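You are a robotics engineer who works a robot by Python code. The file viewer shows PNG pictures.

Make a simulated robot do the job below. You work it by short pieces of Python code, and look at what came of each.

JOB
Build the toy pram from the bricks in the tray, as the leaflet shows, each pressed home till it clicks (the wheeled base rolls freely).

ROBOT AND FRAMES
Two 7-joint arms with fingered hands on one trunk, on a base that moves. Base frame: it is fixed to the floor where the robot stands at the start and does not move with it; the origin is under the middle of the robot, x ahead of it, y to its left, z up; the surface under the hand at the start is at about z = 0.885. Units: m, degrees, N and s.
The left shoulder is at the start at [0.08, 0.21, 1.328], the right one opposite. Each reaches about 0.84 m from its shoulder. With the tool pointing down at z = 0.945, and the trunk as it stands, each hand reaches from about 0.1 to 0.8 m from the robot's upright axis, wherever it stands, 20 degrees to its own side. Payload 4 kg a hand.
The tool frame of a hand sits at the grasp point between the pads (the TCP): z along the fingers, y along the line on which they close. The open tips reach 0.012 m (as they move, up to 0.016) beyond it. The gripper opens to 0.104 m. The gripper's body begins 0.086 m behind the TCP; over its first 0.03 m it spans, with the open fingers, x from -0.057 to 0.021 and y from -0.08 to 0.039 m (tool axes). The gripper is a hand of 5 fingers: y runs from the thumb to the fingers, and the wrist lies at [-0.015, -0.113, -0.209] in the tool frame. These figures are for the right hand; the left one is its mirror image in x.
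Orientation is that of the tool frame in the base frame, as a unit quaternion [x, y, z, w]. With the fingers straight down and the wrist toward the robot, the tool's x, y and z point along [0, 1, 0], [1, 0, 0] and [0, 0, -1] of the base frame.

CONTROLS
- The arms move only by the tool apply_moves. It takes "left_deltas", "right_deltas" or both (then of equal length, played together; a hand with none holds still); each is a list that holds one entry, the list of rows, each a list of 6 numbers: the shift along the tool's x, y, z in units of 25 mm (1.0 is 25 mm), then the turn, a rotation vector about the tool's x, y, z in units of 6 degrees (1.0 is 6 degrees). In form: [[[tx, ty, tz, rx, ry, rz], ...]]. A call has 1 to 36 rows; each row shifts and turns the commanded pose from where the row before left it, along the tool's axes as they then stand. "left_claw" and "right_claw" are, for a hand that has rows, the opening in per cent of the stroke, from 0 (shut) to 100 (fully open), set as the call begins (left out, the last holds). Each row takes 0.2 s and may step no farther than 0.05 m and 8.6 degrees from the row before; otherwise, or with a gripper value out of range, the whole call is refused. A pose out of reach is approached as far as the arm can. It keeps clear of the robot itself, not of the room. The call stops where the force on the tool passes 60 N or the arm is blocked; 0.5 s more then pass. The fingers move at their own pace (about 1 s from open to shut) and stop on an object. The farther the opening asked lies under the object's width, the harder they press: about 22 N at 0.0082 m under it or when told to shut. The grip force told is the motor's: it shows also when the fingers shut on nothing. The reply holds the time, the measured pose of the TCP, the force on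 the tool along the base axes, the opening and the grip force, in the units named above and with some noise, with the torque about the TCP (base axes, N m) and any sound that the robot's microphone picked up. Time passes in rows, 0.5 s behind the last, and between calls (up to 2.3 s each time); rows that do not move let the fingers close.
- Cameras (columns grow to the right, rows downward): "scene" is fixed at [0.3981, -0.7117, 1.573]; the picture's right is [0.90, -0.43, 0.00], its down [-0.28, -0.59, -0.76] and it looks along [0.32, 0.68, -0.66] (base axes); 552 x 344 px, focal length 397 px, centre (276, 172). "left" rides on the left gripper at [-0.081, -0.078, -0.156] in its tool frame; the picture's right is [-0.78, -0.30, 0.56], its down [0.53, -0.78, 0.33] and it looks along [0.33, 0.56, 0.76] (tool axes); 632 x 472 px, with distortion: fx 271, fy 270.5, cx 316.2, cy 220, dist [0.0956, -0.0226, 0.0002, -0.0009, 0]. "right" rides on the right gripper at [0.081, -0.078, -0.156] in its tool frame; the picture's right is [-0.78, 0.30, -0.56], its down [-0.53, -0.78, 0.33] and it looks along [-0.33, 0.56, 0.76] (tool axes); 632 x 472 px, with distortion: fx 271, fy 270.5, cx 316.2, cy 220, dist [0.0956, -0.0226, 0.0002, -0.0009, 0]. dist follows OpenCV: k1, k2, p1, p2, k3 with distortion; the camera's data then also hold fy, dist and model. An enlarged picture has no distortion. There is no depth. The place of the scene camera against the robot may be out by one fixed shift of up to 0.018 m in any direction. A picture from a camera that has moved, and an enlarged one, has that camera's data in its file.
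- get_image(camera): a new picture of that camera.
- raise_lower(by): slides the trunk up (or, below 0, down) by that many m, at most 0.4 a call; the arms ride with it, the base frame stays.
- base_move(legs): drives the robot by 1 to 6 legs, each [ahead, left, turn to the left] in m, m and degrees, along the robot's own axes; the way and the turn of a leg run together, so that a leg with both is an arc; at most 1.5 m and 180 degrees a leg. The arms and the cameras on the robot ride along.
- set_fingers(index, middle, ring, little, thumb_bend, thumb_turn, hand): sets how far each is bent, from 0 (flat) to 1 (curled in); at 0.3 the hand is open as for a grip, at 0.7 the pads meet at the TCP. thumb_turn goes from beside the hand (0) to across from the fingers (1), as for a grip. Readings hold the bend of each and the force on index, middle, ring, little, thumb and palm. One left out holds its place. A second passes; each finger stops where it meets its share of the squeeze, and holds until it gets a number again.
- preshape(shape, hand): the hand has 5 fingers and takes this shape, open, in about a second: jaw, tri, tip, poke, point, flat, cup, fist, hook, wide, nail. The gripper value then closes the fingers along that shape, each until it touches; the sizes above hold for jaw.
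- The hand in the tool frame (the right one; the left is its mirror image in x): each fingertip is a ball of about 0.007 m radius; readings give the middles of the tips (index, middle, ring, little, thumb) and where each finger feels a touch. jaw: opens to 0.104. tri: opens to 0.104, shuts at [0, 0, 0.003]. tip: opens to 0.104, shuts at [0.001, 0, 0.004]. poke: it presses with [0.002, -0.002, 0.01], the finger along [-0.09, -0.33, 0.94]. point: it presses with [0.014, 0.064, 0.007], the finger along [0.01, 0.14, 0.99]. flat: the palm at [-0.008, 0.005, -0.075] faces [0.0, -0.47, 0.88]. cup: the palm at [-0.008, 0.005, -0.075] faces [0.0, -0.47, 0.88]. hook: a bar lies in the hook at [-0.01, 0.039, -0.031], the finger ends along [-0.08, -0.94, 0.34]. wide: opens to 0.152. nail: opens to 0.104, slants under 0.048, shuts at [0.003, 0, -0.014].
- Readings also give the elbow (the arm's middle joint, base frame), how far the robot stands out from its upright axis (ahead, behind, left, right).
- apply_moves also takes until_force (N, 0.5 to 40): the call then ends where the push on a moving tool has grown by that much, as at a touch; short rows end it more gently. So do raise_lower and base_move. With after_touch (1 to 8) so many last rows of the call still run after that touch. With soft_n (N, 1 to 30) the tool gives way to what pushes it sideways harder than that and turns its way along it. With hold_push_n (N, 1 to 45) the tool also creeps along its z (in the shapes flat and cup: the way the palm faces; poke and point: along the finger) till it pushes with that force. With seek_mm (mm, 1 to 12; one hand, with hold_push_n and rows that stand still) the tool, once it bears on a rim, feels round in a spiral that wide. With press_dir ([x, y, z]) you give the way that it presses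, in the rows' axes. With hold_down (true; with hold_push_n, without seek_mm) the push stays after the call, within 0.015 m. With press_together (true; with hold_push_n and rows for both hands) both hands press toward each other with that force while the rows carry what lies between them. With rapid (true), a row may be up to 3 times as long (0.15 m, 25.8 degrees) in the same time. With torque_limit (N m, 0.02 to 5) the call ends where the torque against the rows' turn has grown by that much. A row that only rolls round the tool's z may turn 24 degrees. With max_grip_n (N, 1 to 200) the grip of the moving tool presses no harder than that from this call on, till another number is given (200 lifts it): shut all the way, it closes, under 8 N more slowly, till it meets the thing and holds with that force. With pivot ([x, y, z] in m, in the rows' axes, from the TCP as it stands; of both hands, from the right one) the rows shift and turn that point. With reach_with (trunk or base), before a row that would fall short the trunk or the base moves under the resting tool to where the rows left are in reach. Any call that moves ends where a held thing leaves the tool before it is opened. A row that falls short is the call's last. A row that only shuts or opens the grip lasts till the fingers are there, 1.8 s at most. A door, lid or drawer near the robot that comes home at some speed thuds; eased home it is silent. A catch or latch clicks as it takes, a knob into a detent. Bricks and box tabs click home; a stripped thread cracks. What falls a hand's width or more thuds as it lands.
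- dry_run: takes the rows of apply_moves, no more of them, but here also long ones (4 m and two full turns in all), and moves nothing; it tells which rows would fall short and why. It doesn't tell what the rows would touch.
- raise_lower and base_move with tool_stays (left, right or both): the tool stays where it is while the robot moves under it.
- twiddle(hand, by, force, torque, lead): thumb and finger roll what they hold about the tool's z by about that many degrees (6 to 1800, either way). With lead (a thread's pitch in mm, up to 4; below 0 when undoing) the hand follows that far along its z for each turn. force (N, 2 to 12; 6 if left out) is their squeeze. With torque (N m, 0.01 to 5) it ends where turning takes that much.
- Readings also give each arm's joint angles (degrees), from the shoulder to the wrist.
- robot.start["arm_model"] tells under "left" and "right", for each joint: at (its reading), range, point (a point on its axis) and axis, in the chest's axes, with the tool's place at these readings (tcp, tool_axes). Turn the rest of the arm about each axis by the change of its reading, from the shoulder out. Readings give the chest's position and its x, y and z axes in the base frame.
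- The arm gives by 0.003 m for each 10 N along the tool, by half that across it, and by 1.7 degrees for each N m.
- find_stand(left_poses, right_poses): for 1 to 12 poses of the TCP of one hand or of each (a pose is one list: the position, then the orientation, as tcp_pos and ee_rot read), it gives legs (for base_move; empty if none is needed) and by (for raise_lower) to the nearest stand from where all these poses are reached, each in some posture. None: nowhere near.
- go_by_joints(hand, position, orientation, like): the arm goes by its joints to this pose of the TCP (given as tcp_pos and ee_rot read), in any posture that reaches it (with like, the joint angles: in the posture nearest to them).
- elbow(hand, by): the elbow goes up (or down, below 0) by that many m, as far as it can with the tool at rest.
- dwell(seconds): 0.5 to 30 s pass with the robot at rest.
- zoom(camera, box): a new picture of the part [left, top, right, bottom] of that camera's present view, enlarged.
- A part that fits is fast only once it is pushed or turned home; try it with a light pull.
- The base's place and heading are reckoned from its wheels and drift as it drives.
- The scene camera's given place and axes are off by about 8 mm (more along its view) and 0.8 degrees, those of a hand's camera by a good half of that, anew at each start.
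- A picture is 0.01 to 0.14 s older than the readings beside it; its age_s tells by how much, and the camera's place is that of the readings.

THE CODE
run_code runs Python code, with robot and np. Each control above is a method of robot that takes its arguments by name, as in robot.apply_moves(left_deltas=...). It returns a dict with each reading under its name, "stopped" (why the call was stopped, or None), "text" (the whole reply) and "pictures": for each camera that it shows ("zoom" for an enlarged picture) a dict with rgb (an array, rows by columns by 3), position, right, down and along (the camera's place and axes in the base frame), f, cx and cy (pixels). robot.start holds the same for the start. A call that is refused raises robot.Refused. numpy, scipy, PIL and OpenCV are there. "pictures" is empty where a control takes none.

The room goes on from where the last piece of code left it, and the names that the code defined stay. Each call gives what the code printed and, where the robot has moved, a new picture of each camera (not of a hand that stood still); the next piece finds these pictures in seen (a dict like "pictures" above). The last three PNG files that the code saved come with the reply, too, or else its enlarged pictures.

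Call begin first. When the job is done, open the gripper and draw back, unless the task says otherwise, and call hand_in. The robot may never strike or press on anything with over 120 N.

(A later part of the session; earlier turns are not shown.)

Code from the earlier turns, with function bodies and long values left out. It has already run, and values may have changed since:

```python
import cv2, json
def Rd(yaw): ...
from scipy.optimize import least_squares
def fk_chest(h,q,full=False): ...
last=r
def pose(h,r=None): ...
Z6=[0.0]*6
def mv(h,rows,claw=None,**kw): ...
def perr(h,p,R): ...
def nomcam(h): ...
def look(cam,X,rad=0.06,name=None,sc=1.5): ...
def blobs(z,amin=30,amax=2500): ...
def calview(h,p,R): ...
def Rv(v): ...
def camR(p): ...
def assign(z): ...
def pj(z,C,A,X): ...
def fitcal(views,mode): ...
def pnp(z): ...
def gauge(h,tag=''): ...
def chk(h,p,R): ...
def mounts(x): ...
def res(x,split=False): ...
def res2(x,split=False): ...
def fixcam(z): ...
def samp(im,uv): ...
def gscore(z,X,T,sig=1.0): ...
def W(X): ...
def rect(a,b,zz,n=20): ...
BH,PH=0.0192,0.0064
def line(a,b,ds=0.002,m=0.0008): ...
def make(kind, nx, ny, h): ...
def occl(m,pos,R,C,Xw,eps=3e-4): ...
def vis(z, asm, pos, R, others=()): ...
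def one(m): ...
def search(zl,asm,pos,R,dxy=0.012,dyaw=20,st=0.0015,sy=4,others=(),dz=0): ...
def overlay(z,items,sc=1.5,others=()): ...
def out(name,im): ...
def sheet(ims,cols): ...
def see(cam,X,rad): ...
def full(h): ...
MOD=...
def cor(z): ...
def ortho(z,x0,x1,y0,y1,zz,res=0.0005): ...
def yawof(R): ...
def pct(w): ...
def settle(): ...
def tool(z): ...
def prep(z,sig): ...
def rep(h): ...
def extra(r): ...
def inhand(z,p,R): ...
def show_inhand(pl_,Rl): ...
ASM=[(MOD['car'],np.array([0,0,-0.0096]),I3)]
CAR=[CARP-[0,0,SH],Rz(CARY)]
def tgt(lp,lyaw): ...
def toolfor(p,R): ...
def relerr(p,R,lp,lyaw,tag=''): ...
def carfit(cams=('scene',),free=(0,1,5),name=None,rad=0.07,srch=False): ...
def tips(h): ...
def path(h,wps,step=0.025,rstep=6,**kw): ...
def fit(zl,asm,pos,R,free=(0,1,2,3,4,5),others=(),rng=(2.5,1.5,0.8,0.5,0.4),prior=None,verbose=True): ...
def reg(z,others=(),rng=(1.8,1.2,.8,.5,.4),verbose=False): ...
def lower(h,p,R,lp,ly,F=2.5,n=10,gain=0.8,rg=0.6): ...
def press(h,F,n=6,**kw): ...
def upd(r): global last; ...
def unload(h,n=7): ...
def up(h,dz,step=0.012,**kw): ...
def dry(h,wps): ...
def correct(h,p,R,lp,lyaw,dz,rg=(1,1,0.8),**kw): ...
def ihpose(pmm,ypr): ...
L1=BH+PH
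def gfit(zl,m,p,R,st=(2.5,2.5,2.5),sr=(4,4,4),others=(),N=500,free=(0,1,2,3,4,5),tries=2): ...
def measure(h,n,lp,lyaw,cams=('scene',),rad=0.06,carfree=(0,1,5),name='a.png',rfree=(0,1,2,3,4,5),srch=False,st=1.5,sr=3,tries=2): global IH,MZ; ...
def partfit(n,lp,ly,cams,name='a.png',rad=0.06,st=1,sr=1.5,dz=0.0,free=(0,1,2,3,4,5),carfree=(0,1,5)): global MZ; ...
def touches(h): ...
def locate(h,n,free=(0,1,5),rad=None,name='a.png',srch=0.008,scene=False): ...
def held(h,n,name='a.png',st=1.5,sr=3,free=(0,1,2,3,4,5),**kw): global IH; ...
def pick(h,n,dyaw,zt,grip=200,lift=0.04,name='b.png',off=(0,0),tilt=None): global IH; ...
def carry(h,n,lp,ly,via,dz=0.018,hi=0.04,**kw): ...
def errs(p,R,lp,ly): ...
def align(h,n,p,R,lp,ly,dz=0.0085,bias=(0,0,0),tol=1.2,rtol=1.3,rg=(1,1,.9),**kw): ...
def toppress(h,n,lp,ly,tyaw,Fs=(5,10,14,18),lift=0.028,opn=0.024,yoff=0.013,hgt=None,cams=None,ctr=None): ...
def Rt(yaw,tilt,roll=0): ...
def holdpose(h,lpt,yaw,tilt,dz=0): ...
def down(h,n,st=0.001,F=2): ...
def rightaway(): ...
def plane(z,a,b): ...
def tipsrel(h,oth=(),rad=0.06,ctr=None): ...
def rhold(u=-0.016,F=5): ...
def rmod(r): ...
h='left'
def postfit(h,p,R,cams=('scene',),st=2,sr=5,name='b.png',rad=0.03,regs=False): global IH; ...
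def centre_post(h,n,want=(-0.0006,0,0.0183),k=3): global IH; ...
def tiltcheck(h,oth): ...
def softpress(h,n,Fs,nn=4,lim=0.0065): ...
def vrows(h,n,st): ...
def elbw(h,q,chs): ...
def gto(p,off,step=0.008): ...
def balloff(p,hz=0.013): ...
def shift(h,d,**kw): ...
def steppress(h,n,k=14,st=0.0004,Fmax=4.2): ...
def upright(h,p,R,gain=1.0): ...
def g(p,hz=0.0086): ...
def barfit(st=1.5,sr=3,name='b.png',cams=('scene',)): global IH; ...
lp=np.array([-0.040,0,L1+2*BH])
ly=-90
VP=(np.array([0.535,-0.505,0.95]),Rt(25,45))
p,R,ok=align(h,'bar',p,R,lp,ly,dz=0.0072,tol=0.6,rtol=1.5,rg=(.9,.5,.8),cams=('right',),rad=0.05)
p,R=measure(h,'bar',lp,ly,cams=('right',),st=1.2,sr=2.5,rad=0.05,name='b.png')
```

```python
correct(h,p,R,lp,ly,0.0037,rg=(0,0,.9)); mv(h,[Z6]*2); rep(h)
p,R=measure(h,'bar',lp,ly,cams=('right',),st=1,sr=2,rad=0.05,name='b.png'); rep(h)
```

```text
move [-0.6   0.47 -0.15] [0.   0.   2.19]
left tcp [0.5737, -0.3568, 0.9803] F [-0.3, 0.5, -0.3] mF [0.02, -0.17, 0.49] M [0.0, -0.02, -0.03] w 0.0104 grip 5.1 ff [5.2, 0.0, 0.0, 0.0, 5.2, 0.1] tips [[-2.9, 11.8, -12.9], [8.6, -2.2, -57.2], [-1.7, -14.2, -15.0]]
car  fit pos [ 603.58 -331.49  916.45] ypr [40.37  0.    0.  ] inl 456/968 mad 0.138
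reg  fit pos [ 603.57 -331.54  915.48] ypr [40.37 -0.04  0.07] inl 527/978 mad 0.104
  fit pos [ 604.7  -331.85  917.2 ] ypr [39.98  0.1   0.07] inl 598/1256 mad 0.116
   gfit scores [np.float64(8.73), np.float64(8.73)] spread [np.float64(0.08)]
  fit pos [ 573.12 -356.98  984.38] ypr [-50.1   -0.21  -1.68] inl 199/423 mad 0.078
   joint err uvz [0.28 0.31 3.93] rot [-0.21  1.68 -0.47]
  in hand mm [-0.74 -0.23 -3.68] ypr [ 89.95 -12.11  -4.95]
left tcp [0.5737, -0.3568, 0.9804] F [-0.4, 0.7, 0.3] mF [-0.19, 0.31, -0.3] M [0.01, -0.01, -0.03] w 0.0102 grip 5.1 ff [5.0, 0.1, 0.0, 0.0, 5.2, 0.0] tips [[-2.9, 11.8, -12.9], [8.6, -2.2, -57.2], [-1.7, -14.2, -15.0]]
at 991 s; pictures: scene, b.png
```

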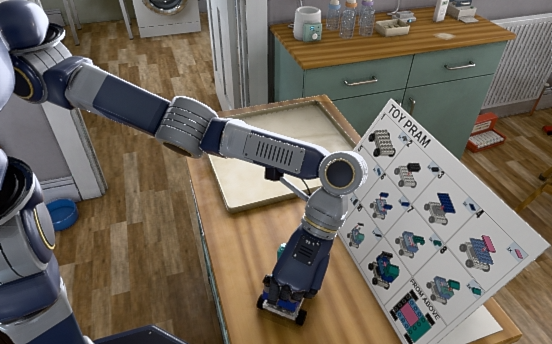

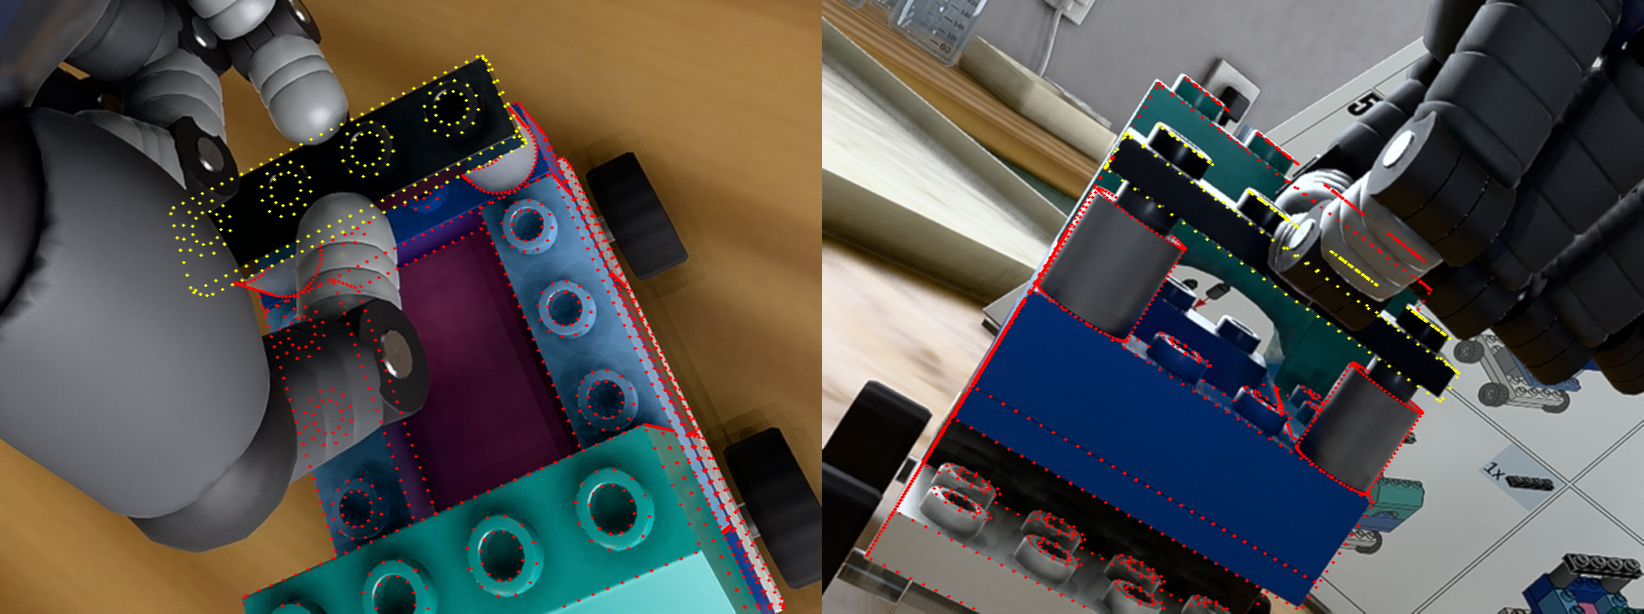

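```python
z0=pose(h)[0][2]
for i in range(10):
    r=mv(h,vrows(h,1,-0.0004)+[Z6]*3); F=last[h+'_mean force']; print(i,F,round((z0-pose(h)[0][2])*1000,1),last[h+'_finger forces'])
    if F[2]>3.0: break
p,R=measure(h,'bar',lp,ly,cams=('right',),st=1,sr=2,rad=0.05,name='b.png'); rep(h); tips(h)
```

```text
0 [0.13, -0.08, 1.58] 0.2 [5.6, 0.0, 0.1, 0.1, 5.7, 0.0]
1 [0.4, -0.27, 1.55] 0.2 [5.7, 0.0, 0.0, 0.1, 5.8, 0.0]
2 [0.16, -0.48, 2.07] 0.2 [5.5, 0.1, 0.0, 0.0, 5.9, 0.0]
3 [0.3, -0.28, 3.61] 0.6 [6.4, 0.0, 0.0, 0.0, 6.7, 0.1]
car  fit pos [ 604.05 -331.6   916.45] ypr [40.3  0.   0. ] inl 495/944 mad 0.119
reg  fit pos [ 604.02 -331.59  916.02] ypr [40.3  -0.    0.09] inl 517/947 mad 0.109
  fit pos [ 604.77 -331.78  917.23] ypr [39.96  0.02  0.09] inl 586/1251 mad 0.127
   gfit scores [np.float64(8.6), np.float64(8.6)] spread [np.float64(0.01)]
  fit pos [ 573.66 -356.94  984.28] ypr [-50.32  -0.13  -2.73] inl 207/406 mad 0.080
   joint err uvz [0.43 0.33 3.83] rot [-0.12  2.73 -0.62]
  in hand mm [-0.88 -0.33 -4.15] ypr [ 89.77 -11.99  -5.93]
left tcp [0.5735, -0.357, 0.9798] F [0.2, -1.4, 3.4] mF [-0.09, 0.0, 3.49] M [-0.02, 0.01, -0.02] w 0.0109 grip 5.4 ff [6.4, 0.0, 0.0, 0.0, 6.8, 0.0] tips [[-3.2, 11.7, -13.8], [8.6, -2.2, -57.2], [-1.7, -14.2, -15.0]]
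   z 0.9798 F 3.4 w 0.0109 [(0, [-3.2, 11.7, -13.8], [4.1, -4.9, 5.0], 6.4), (1, [8.6, -2.2, -57.2], None, 0.0), (4, [-1.7, -14.2, -15.0], [2.4, 4.7, 5.8], 6.8)]
at 995 s; pictures: scene, b.png
```

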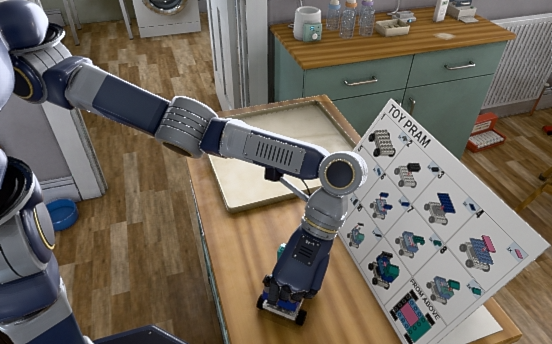

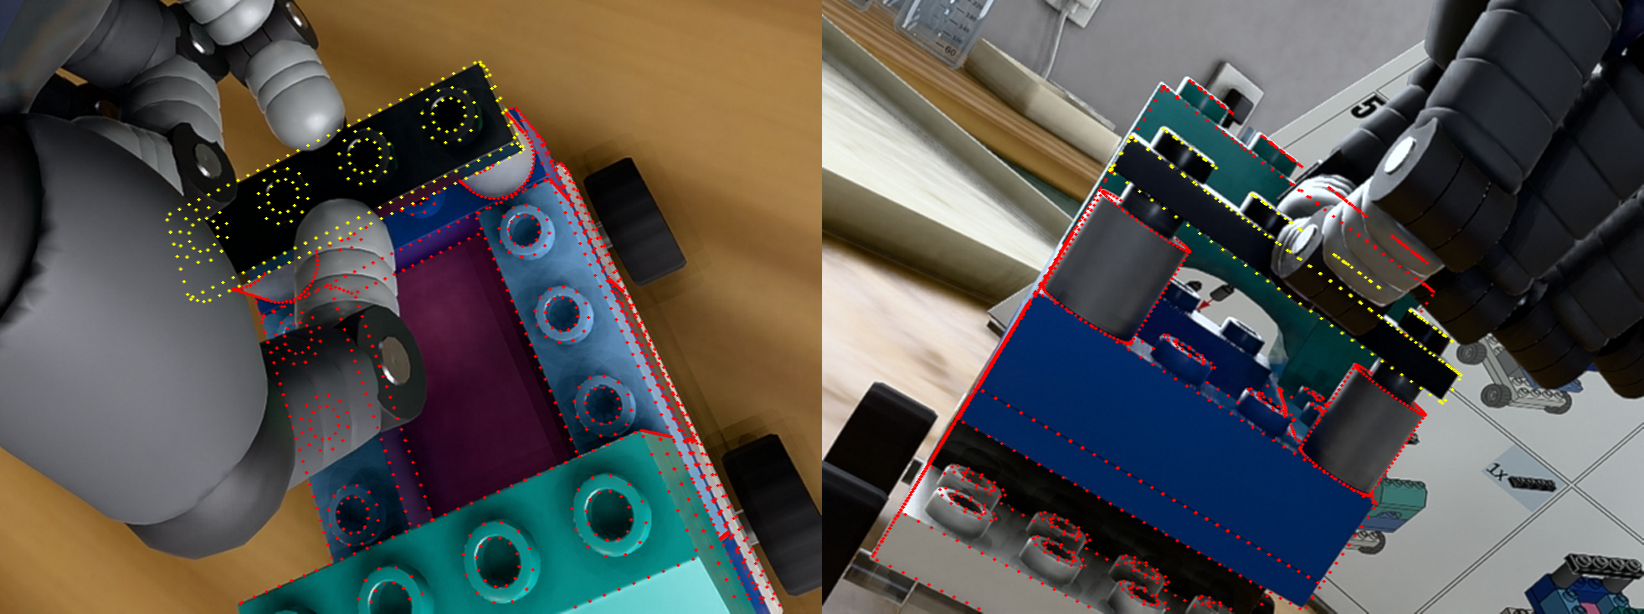

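```python
ims=[]
for v in (0.024,-0.024):
    X=tgt([-0.04,v,L1+2*BH+0.002],0)[0]; z=see('right',X,0.012); z2=reg(see('right',tgt(lp,ly)[0],0.05),[(MOD['bar'],p,R)])[0]
    g_=(np.clip((z['rgb']/255.)**0.55,0,1)*255).astype(np.uint8); uv=pj(z,z['C'],z['A'],X[None])[0].astype(int)
    cr=g_[max(0,uv[1]-110):uv[1]+110,max(0,uv[0]-130):uv[0]+130]; ims.append(cv2.resize(cr,None,fx=3,fy=3,interpolation=cv2.INTER_CUBIC))
out('a.png',sheet(ims,2))
```

```text
at 995 s; pictures: a.png
```

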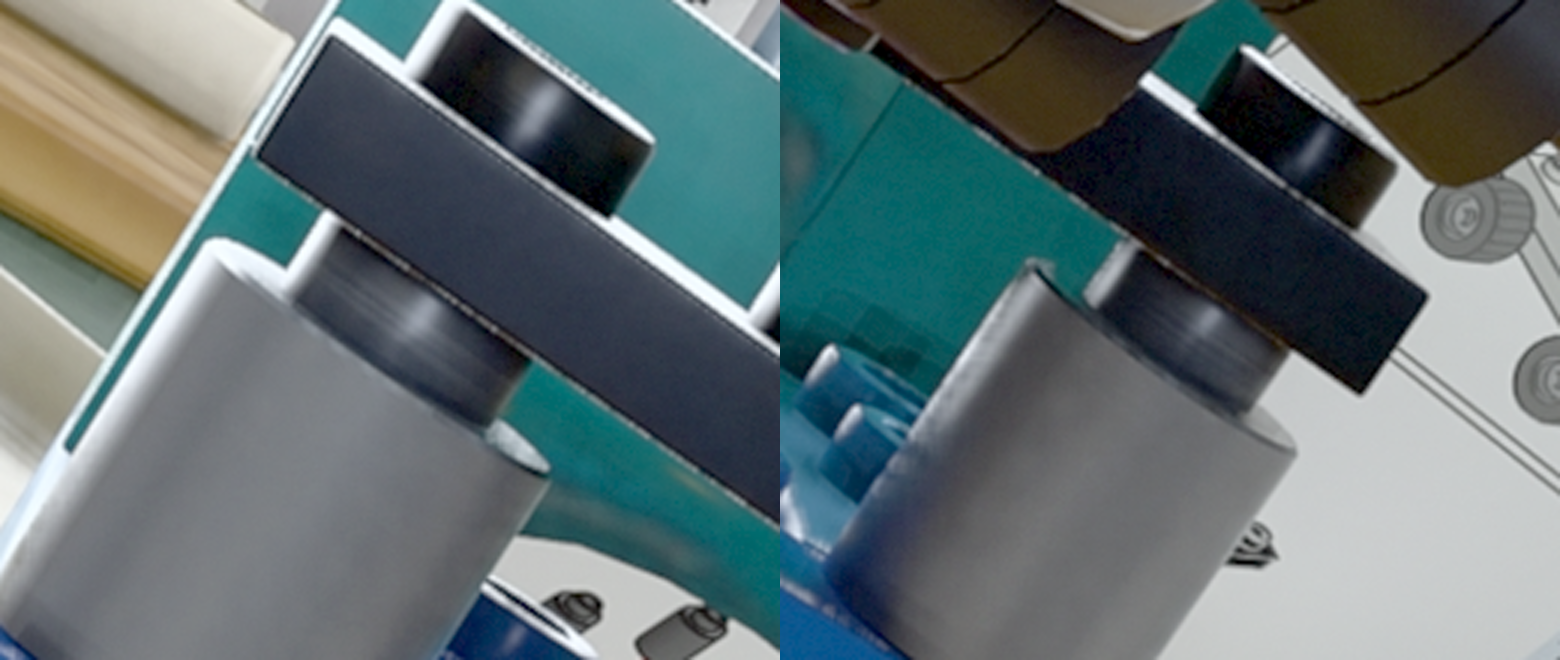

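```python
mv(h,vrows(h,1,0.0008)+[Z6]*2); rep(h)
correct(h,p,R,lp,ly,0.0038,rg=(0,1,1)); mv(h,[Z6]*2); rep(h)
p,R=measure(h,'bar',lp,ly,cams=('right',),st=1,sr=2,rad=0.05,name='a.png')
z0=pose(h)[0][2]
for i in range(8):
    r=mv(h,vrows(h,1,-0.0004)+[Z6]*3); F=last[h+'_mean force']; print(i,F,round((z0-pose(h)[0][2])*1000,1),last[h+'_finger forces'])
    if F[2]>2.8: break
p,R=measure(h,'bar',lp,ly,cams=('right',),st=1,sr=2,rad=0.05,name='b.png'); rep(h); tips(h)
```

```text
left tcp [0.5738, -0.3565, 0.9799] F [-0.1, -0.3, 2.4] mF [0.54, -0.01, 2.51] M [0.01, 0.01, 0.02] w 0.0109 grip 5.3 ff [6.1, 0.1, 0.0, 0.1, 6.4, 0.0] tips [[-3.2, 11.7, -13.8], [8.6, -2.2, -57.2], [-1.7, -14.2, -15.0]]
  move [ 0.04 -0.4  -0.03] [ 1.77 -2.08  0.62]
left tcp [0.5732, -0.3571, 0.9795] F [-1.4, 0.3, 2.6] mF [-0.43, 0.23, 2.71] M [-0.01, 0.02, 0.04] w 0.0109 grip 4.9 ff [6.5, 0.1, 0.1, 0.0, 7.0, 0.0] tips [[-3.2, 11.7, -13.8], [8.6, -2.2, -57.2], [-1.7, -14.2, -15.0]]
car  fit pos [ 603.7  -331.39  916.45] ypr [40.33  0.    0.  ] inl 466/948 mad 0.135
reg  fit pos [ 603.74 -331.38  915.83] ypr [40.36 -0.06  0.08] inl 512/955 mad 0.121
  fit pos [ 604.6  -332.01  917.17] ypr [39.95 -0.01  0.05] inl 603/1249 mad 0.122
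   gfit scores [np.float64(8.83), np.float64(8.53)] spread [np.float64(0.21)]
  fit pos [ 573.24 -356.84  984.36] ypr [-50.16   0.07  -1.89] inl 188/423 mad 0.088
   joint err uvz [0.3  0.31 3.91] rot [ 0.08  1.89 -0.49]
  in hand mm [-0.91 -0.18 -4.11] ypr [ 89.29 -11.77  -7.48]
0 [-0.28, 0.42, 2.81] 0.0 [6.5, 0.0, 0.0, 0.0, 6.9, 0.1]
car  fit pos [ 603.67 -331.43  916.45] ypr [40.35  0.    0.  ] inl 481/949 mad 0.113
reg  fit pos [ 603.69 -331.41  915.84] ypr [40.37 -0.06  0.11] inl 533/951 mad 0.115
  fit pos [ 604.53 -332.07  917.21] ypr [39.95 -0.01  0.05] inl 599/1249 mad 0.118
   gfit scores [np.float64(8.56), np.float64(8.55)] spread [np.float64(0.01)]
  fit pos [ 573.18 -357.03  984.23] ypr [-50.07   0.01  -2.78] inl 177/405 mad 0.095
   joint err uvz [0.19 0.23 3.78] rot [ 0.02  2.78 -0.42]
  in hand mm [-0.8  -0.04 -4.04] ypr [ 89.37 -11.79  -8.39]
left tcp [0.5733, -0.3572, 0.9795] F [-0.2, 0.6, 3.2] mF [-0.61, 0.43, 2.99] M [0.01, -0.02, -0.01] w 0.0109 grip 5.0 ff [6.4, 0.0, 0.0, 0.1, 7.0, 0.1] tips [[-3.2, 11.7, -13.8], [8.6, -2.2, -57.2], [-1.7, -14.2, -15.0]]
   z 0.9795 F 3.2 w 0.0109 [(0, [-3.2, 11.7, -13.8], [3.6, -4.5, 5.4], 6.4), (1, [8.6, -2.2, -57.2], None, 0.0), (4, [-1.7, -14.2, -15.0], [1.2, 5.3, 6.5], 7.0)]
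at 999 s; pictures: scene, a.png, b.png
```

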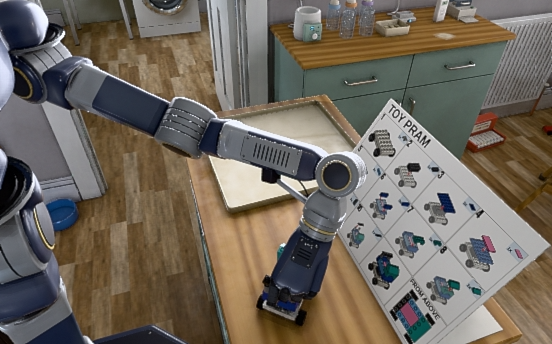

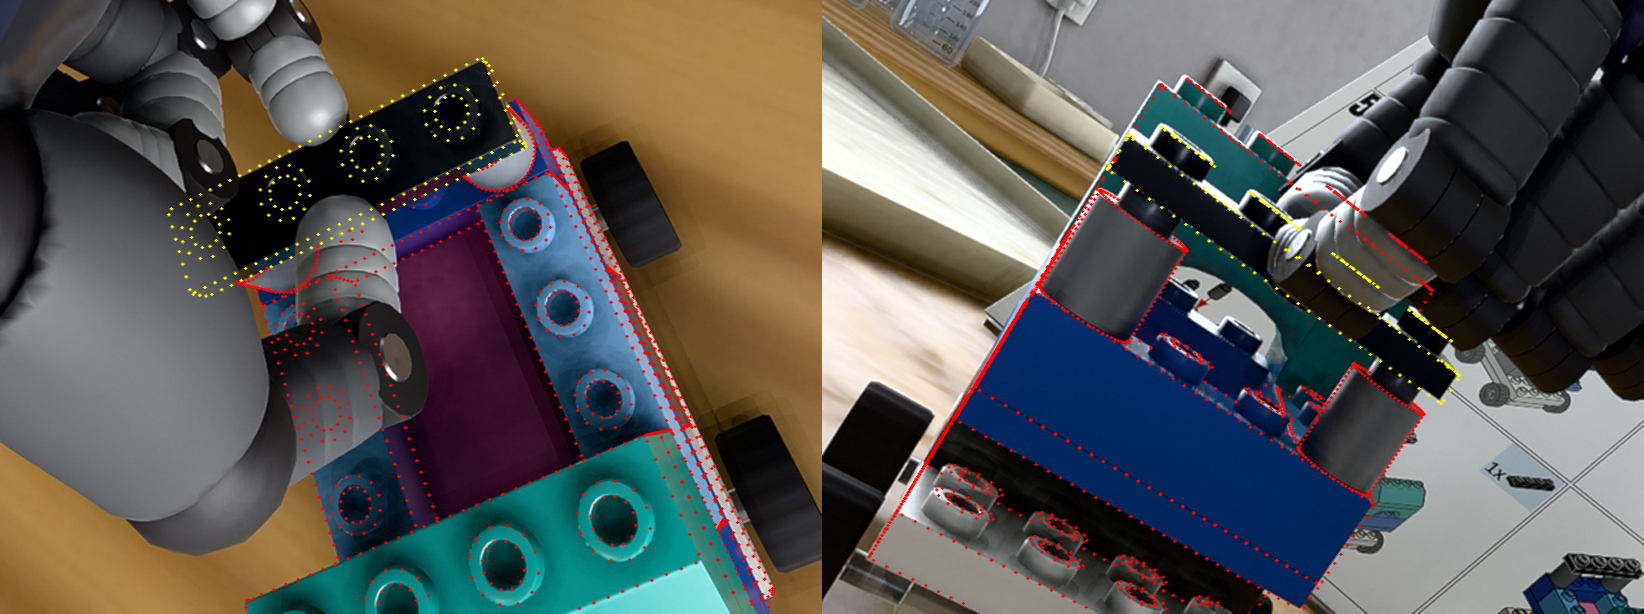

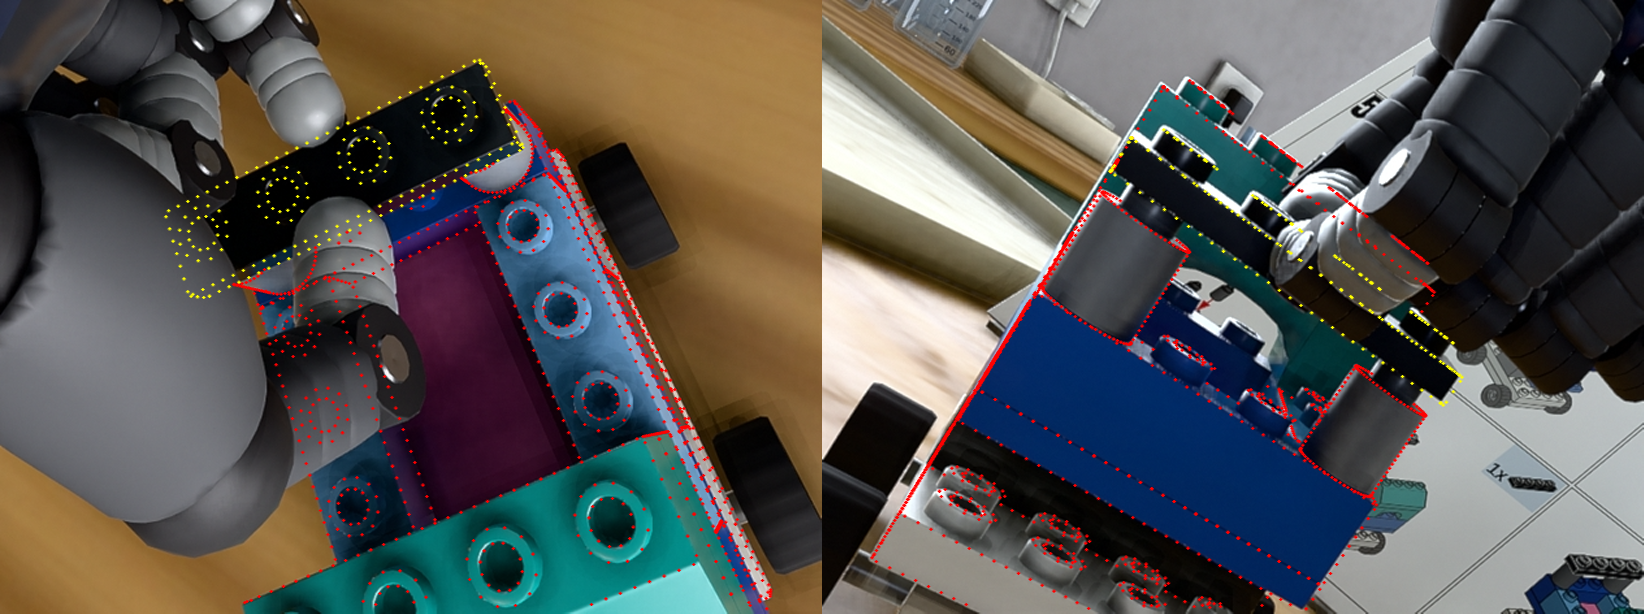

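```python
mv(h,vrows(h,1,0.0008)+[Z6]*2); rep(h)
ZA=MZ[1]
for yw,T in ((70,[0.675,-0.50,0.95]),(85,[0.70,-0.46,0.95]),(95,[0.70,-0.44,0.96])):
    Q=Rt(yw,45); chk('right',T,Q); Cc=np.array(T)+Q@[0.081,-0.078,-0.156]; d=tgt(lp,ly)[0]-Cc; print('  cam',Cc.round(3),'dir',np.degrees(np.arctan2(d[1],d[0])).round(0),'dist',np.linalg.norm(d).round(3))
VP2=(np.array([0.69,-0.48,0.95]),Rt(80,45))
wps=[([0.58,-0.53,0.96],Rt(45,45)),VP2]; r=dry('right',wps)
```

```text
left tcp [0.5733, -0.357, 0.9797] F [0.0, -0.3, 1.5] mF [-0.04, 0.53, 2.04] M [-0.02, -0.01, -0.01] w 0.0108 grip 4.9 ff [5.7, 0.0, 0.0, 0.0, 6.1, 0.0] tips [[-3.7, 11.9, -13.3], [8.6, -2.2, -57.2], [-1.7, -14.2, -15.0]]
right res 0.0 q [  40.   65.  -19.    4.   90. -111. -116.] elb [ 0.407 -0.517  1.105] wrist [ 0.611 -0.719  1.018]
  cam [ 0.542 -0.628  1.005] dir 83.0 dist 0.273
right res 25.4 q [  34.   69.  -74.    4.  141. -112. -119.] elb [ 0.428 -0.515  1.133] wrist [ 0.664 -0.673  1.036]
  cam [ 0.605 -0.618  1.005] dir 97.0 dist 0.264
right res 36.9 q [  31.   71.  -98.    7.  162. -113. -120.] elb [ 0.441 -0.513  1.154] wrist [ 0.69  -0.648  1.053]
  cam [ 0.634 -0.612  1.015] dir 103.0 dist 0.264
5 right hand would fall short: row 5 (row 5: joint 4, 6 at its end (1 is at the shoulder); short by 0.019 m and 6.0 degrees; the last pose is in reach with the trunk moved by -0.1 m; with reach_with the robot looks for a place from which the rows are in reach)
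right fingertips at the last pose, as now bent (base frame): [[0.688, -0.477, 0.948], [0.693, -0.516, 0.982], [0.707, -0.527, 0.985], [0.718, -0.535, 0.988], [0.679, -0.509, 0.977]]
at 1000 s; pictures: scene
```

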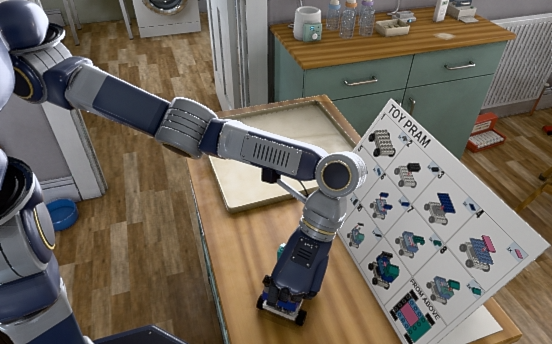

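```python
VP2=(np.array([0.668,-0.485,0.95]),Rt(65,42)); chk('right',*VP2)
wps=[([0.58,-0.53,0.96],Rt(42,43)),VP2]; r=dry('right',wps)
if 'every row' in r['text']:
    CA=(CAR[0].copy(),CAR[1].copy())
    path('right',wps); p,R=measure(h,'bar',lp,ly,cams=('right',),st=1,sr=2,rad=0.05,name='a.png')
    def moved(z,CA):
        z=dict(z); D=CAR[1]@CA[1].T; z['C']=CAR[0]+D@(z['C']-CA[0]); z['A']=D@z['A']; return z
    oc=[(mm,CAR[0]+CAR[1]@pp,CAR[1]@QQ) for mm,pp,QQ in ASM]
    zl=[moved(ZA,CA),MZ[1]]
    p2,R2=gfit(zl,MOD['bar'],p,R,(1,)*3,(2,)*3,oc); relerr(p2,R2,lp,ly,'two side views')
    X=tgt([-0.04,0,L1+2*BH+0.002],0)[0]; z=see('right',X,0.03); out('b.png',cv2.resize((np.clip((z['rgb']/255.)**0.6,0,1)*255).astype(np.uint8),None,fx=2,fy=2,interpolation=cv2.INTER_CUBIC))
```

```text
right res 0.0 q [  46.   51.  -23.   34.   95. -105. -100.] elb [ 0.357 -0.501  1.045] wrist [ 0.587 -0.695  1.03 ]
4 every row is in reach
right fingertips at the last pose, as now bent (base frame): [[0.667, -0.482, 0.948], [0.662, -0.519, 0.983], [0.673, -0.533, 0.987], [0.681, -0.544, 0.991], [0.65, -0.509, 0.979]]
right err [-1.   0.6  1.3] [-0.1  0.   0.1] elb [0.3514, -0.501, 1.0428] q [48.4, 51.2, -28.4, 36.2, 98.9, -103.5, -99.0] w 0.0 0.1
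car  fit pos [ 604.06 -331.04  916.45] ypr [40.46  0.    0.  ] inl 502/973 mad 0.118
reg  fit pos [ 604.12 -331.05  915.68] ypr [40.47 -0.06  0.02] inl 530/976 mad 0.114
  fit pos [ 604.82 -330.34  917.17] ypr [40.74 -0.17  0.02] inl 651/1329 mad 0.139
   gfit scores [np.float64(6.38), np.float64(6.35)] spread [np.float64(0.41)]
  fit pos [ 573.63 -358.03  982.84] ypr [-50.72  -2.17  -6.35] inl 114/360 mad 0.094
   joint err uvz [-0.67 -0.79  2.39] rot [-2.1   6.37 -1.3 ]
  in hand mm [ 0.06  0.35 -2.98] ypr [ 88.84 -14.05 -11.83]
   gfit scores [np.float64(8.78), np.float64(8.78)] spread [np.float64(0.02)]
  fit pos [ 572.25 -357.68  984.27] ypr [-49.28   0.16  -2.93] inl 156/377 mad 0.088
   two side views err uvz [-1.49  0.36  3.82] rot [0.15 2.93 0.26]
at 1002 s; pictures: scene, right, a.png, b.png
```

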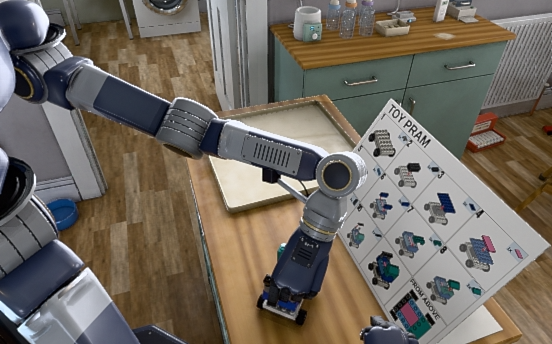

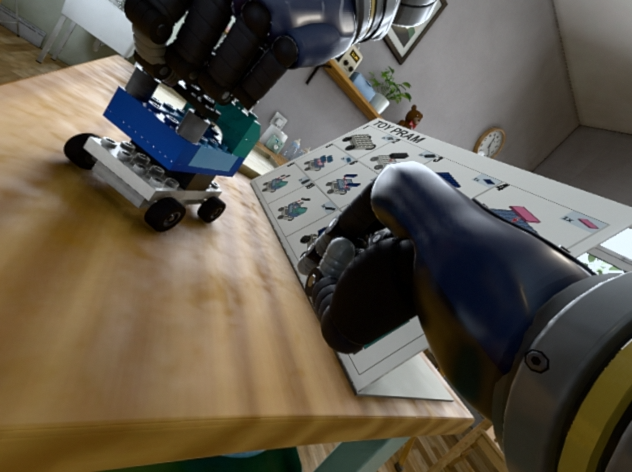

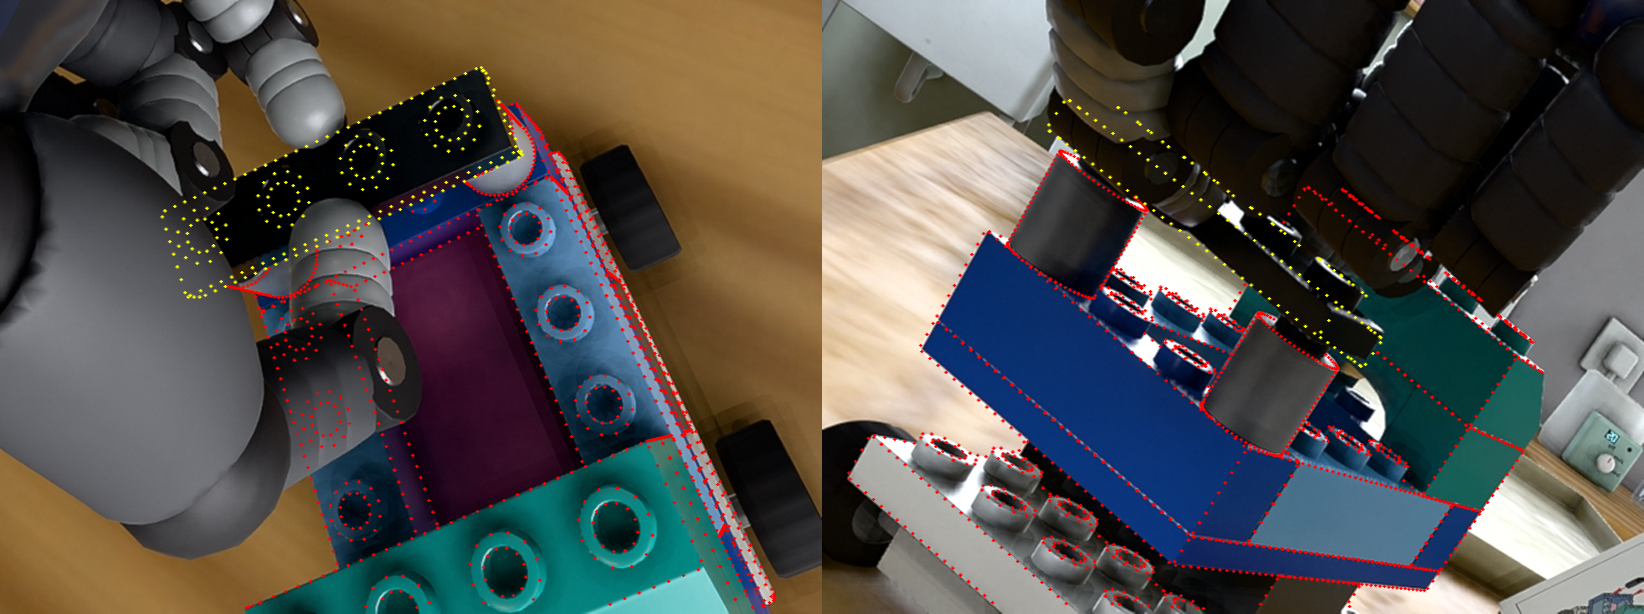

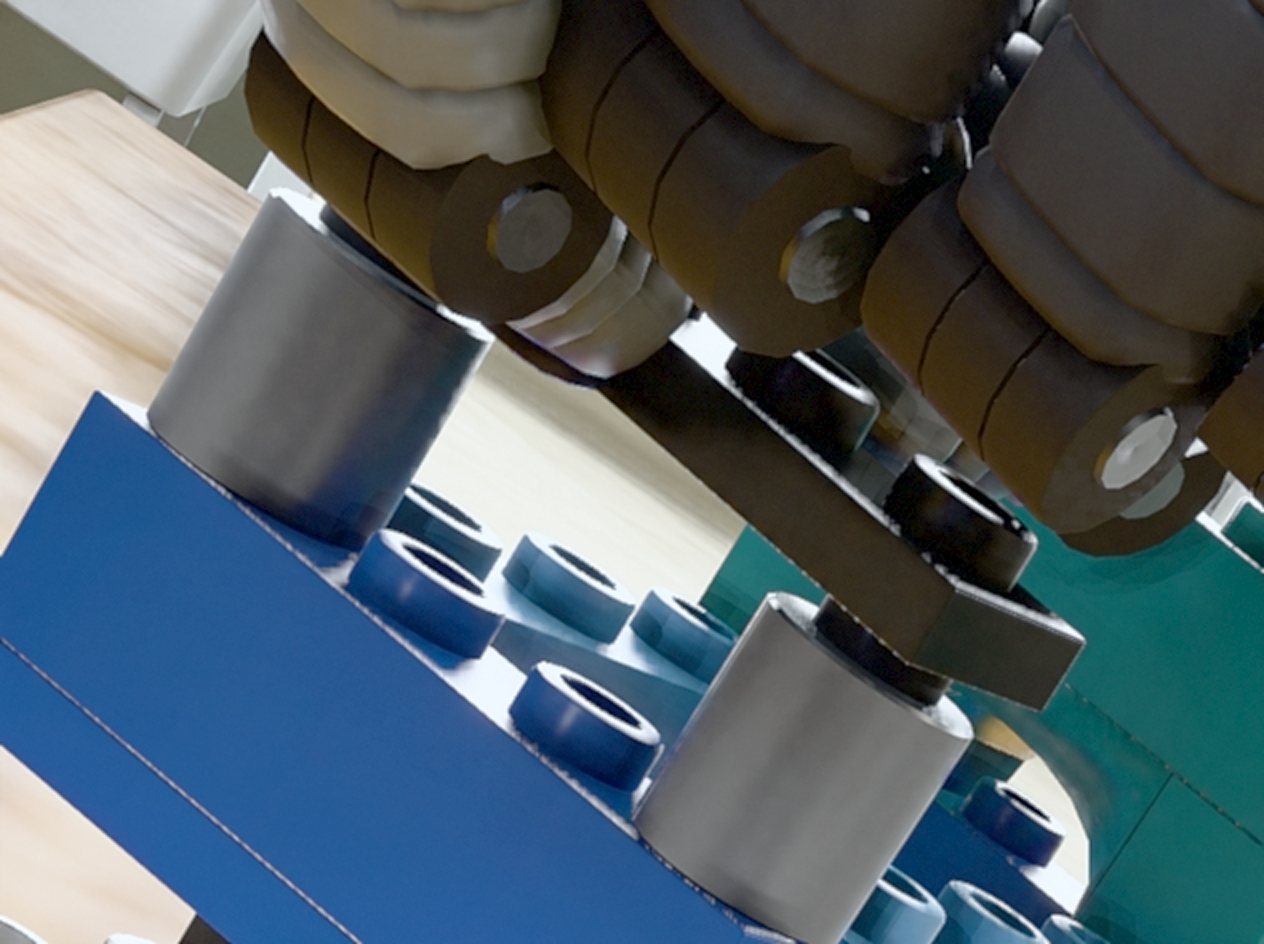

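```python
zr=reg(z,[(MOD['bar'],*[a+b for a,b in zip(tgt(lp,ly),(np.array([0,0,0.004]),0))])],rng=(2.2,1.5,1,.6,.4),verbose=True)[0]
def W(l): return CAR[0]+np.atleast_2d(l)@CAR[1].T
cor=np.array([[-0.0479,-0.0319,PH],[-0.0479,-0.0319,0],[-0.0321,-0.0319,PH],[-0.0321,-0.0319,0]])+[0,0,L1+2*BH]
obs=np.array([[955,585],[912,665],[1085,638],[1042,712]])/2-0.25
for v in (0,0.0003):
    s=least_squares(lambda x:(pj(zr,zr['C'],zr['A'],W(cor+[x[0]/1000,v,x[1]/1000]))-obs).ravel(),[0,4.]); print(v,s.x.round(2),s.fun.round(1))
im=overlay({**zr,'rgb':(np.clip((zr['rgb']/255.)**0.6,0,1)*255).astype(np.uint8)},[(ASM,*CAR),(one(MOD['bar']),tgt(lp,ly)[0]+[0,0,0.0035],tgt(lp,ly)[1])],3.0)
out('b.png',im[600:1416,850:1896])
```

```text
fit pos [ 604.68 -330.98  917.19] ypr [40.47 -0.02 -0.02] inl 328/590 mad 0.078
0 [-0.26  3.34] [ 4.  -2.2  0.2 -2.8 -1.2  3.  -3.5  2.4]
0.0003 [0.21 3.28] [ 4.  -2.1  0.3 -2.9 -1.3  3.  -3.5  2.3]
at 1002 s; pictures: b.png
```

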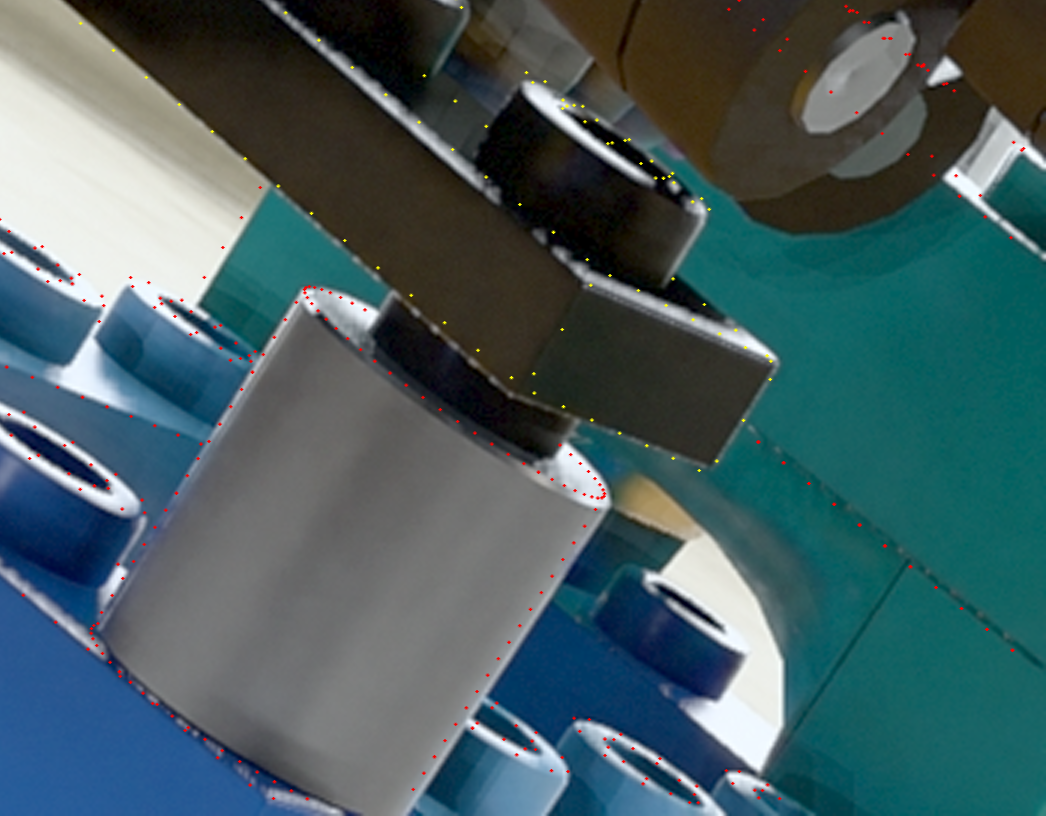

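```python
path('right',[([0.58,-0.53,0.96],Rt(42,43)),VP])
mv(h,vrows(h,1,0.0004)+[Z6]*2); rep(h)
mv(h,[Z6]*3,claw=0,max_grip_n=2); tips(h)
mv(h,[Z6]*3,claw=pct(0.017)); tips(h); mv(h,[Z6]*3,claw=pct(0.023)); tips(h)
mv(h,vrows(h,5,0.003),until_force=2); tips(h); up(h,0.05)
P,Q=pose(h); path(h,[(P+[0.0,0.03,0.02],Rd(-90)),(tgt([0.029,0,L1+2*BH+0.075],0)[0],Rd(yawof(CAR[1])-90))])
carfit(('scene',),srch=True); p,R=partfit('bar',lp,ly,('scene','left','right'),dz=0.0033,rad=0.06)
```

```text
right err [ 1.2 -0.8  1.2] [ 0.2  0.1 -0.3] elb [0.2266, -0.3423, 0.9455] q [82.4, 8.9, -21.1, 91.8, 86.1, -94.9, -80.4] w 0.0 0.1
  **  1005.0 heard: pop
left tcp [0.5737, -0.3588, 0.9799] F [-0.2, 0.3, 1.4] mF [0.47, -0.36, -0.24] M [0.01, -0.02, -0.04] w 0.0103 grip 5.1 ff [5.5, 0.0, 0.0, 0.0, 5.9, 0.0] tips [[-3.7, 11.9, -13.3], [8.6, -2.2, -57.2], [-1.7, -14.2, -15.0]]
  **  1006.2 heard: click
   z 0.9799 F -0.7 w 0.0115 [(0, [-3.1, 10.9, -14.4], [3.1, -5.9, 5.2], 2.3), (1, [9.1, -4.2, -52.3], None, 0.0), (4, [-3.1, -15.5, -15.2], [3.0, 5.4, 6.4], 2.3)]
   z 0.98 F -0.3 w 0.0169 [(0, [-3.3, 16.2, -14.3], None, 0.1), (1, [8.1, -3.8, -46.8], None, 0.0), (4, [-3.1, -15.5, -15.2], None, 0.0)]
   z 0.98 F -0.3 w 0.0229 [(0, [-3.0, 19.2, -13.8], None, 0.1), (1, [8.1, -3.8, -46.8], None, 0.0), (4, [-2.9, -19.5, -15.5], None, 0.0)]
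   z 0.9951 F -1.4 w 0.0229 [(0, [-3.0, 19.2, -13.8], None, 0.0), (1, [8.1, -3.8, -46.8], None, 0.0), (4, [-2.9, -19.5, -15.5], None, 0.0)]
left err [ 0.7 -0.2  0.1] [-0.1  0.1  0.3] elb [0.5114, 0.0055, 1.0625] q [-19.2, 56.2, -34.7, 84.4, 22.8, -94.0, 18.9] w 0.0229 0.1
  fit pos [ 605.29 -329.38  916.45] ypr [40.3  0.   0. ] inl 725/1632 mad 0.160
car  fit pos [ 605.27 -329.46  916.45] ypr [40.24  0.    0.  ] inl 666/1214 mad 0.131
   gfit scores [np.float64(15.38)] spread []
  fit pos [ 574.54 -355.49  983.97] ypr [-49.82  -0.16  -3.07] inl 376/629 mad 0.114
    err uvz [-0.27 -0.01  3.52] rot [-0.15  3.07 -0.06]
at 1016 s; pictures: scene, right, left, a.png
```

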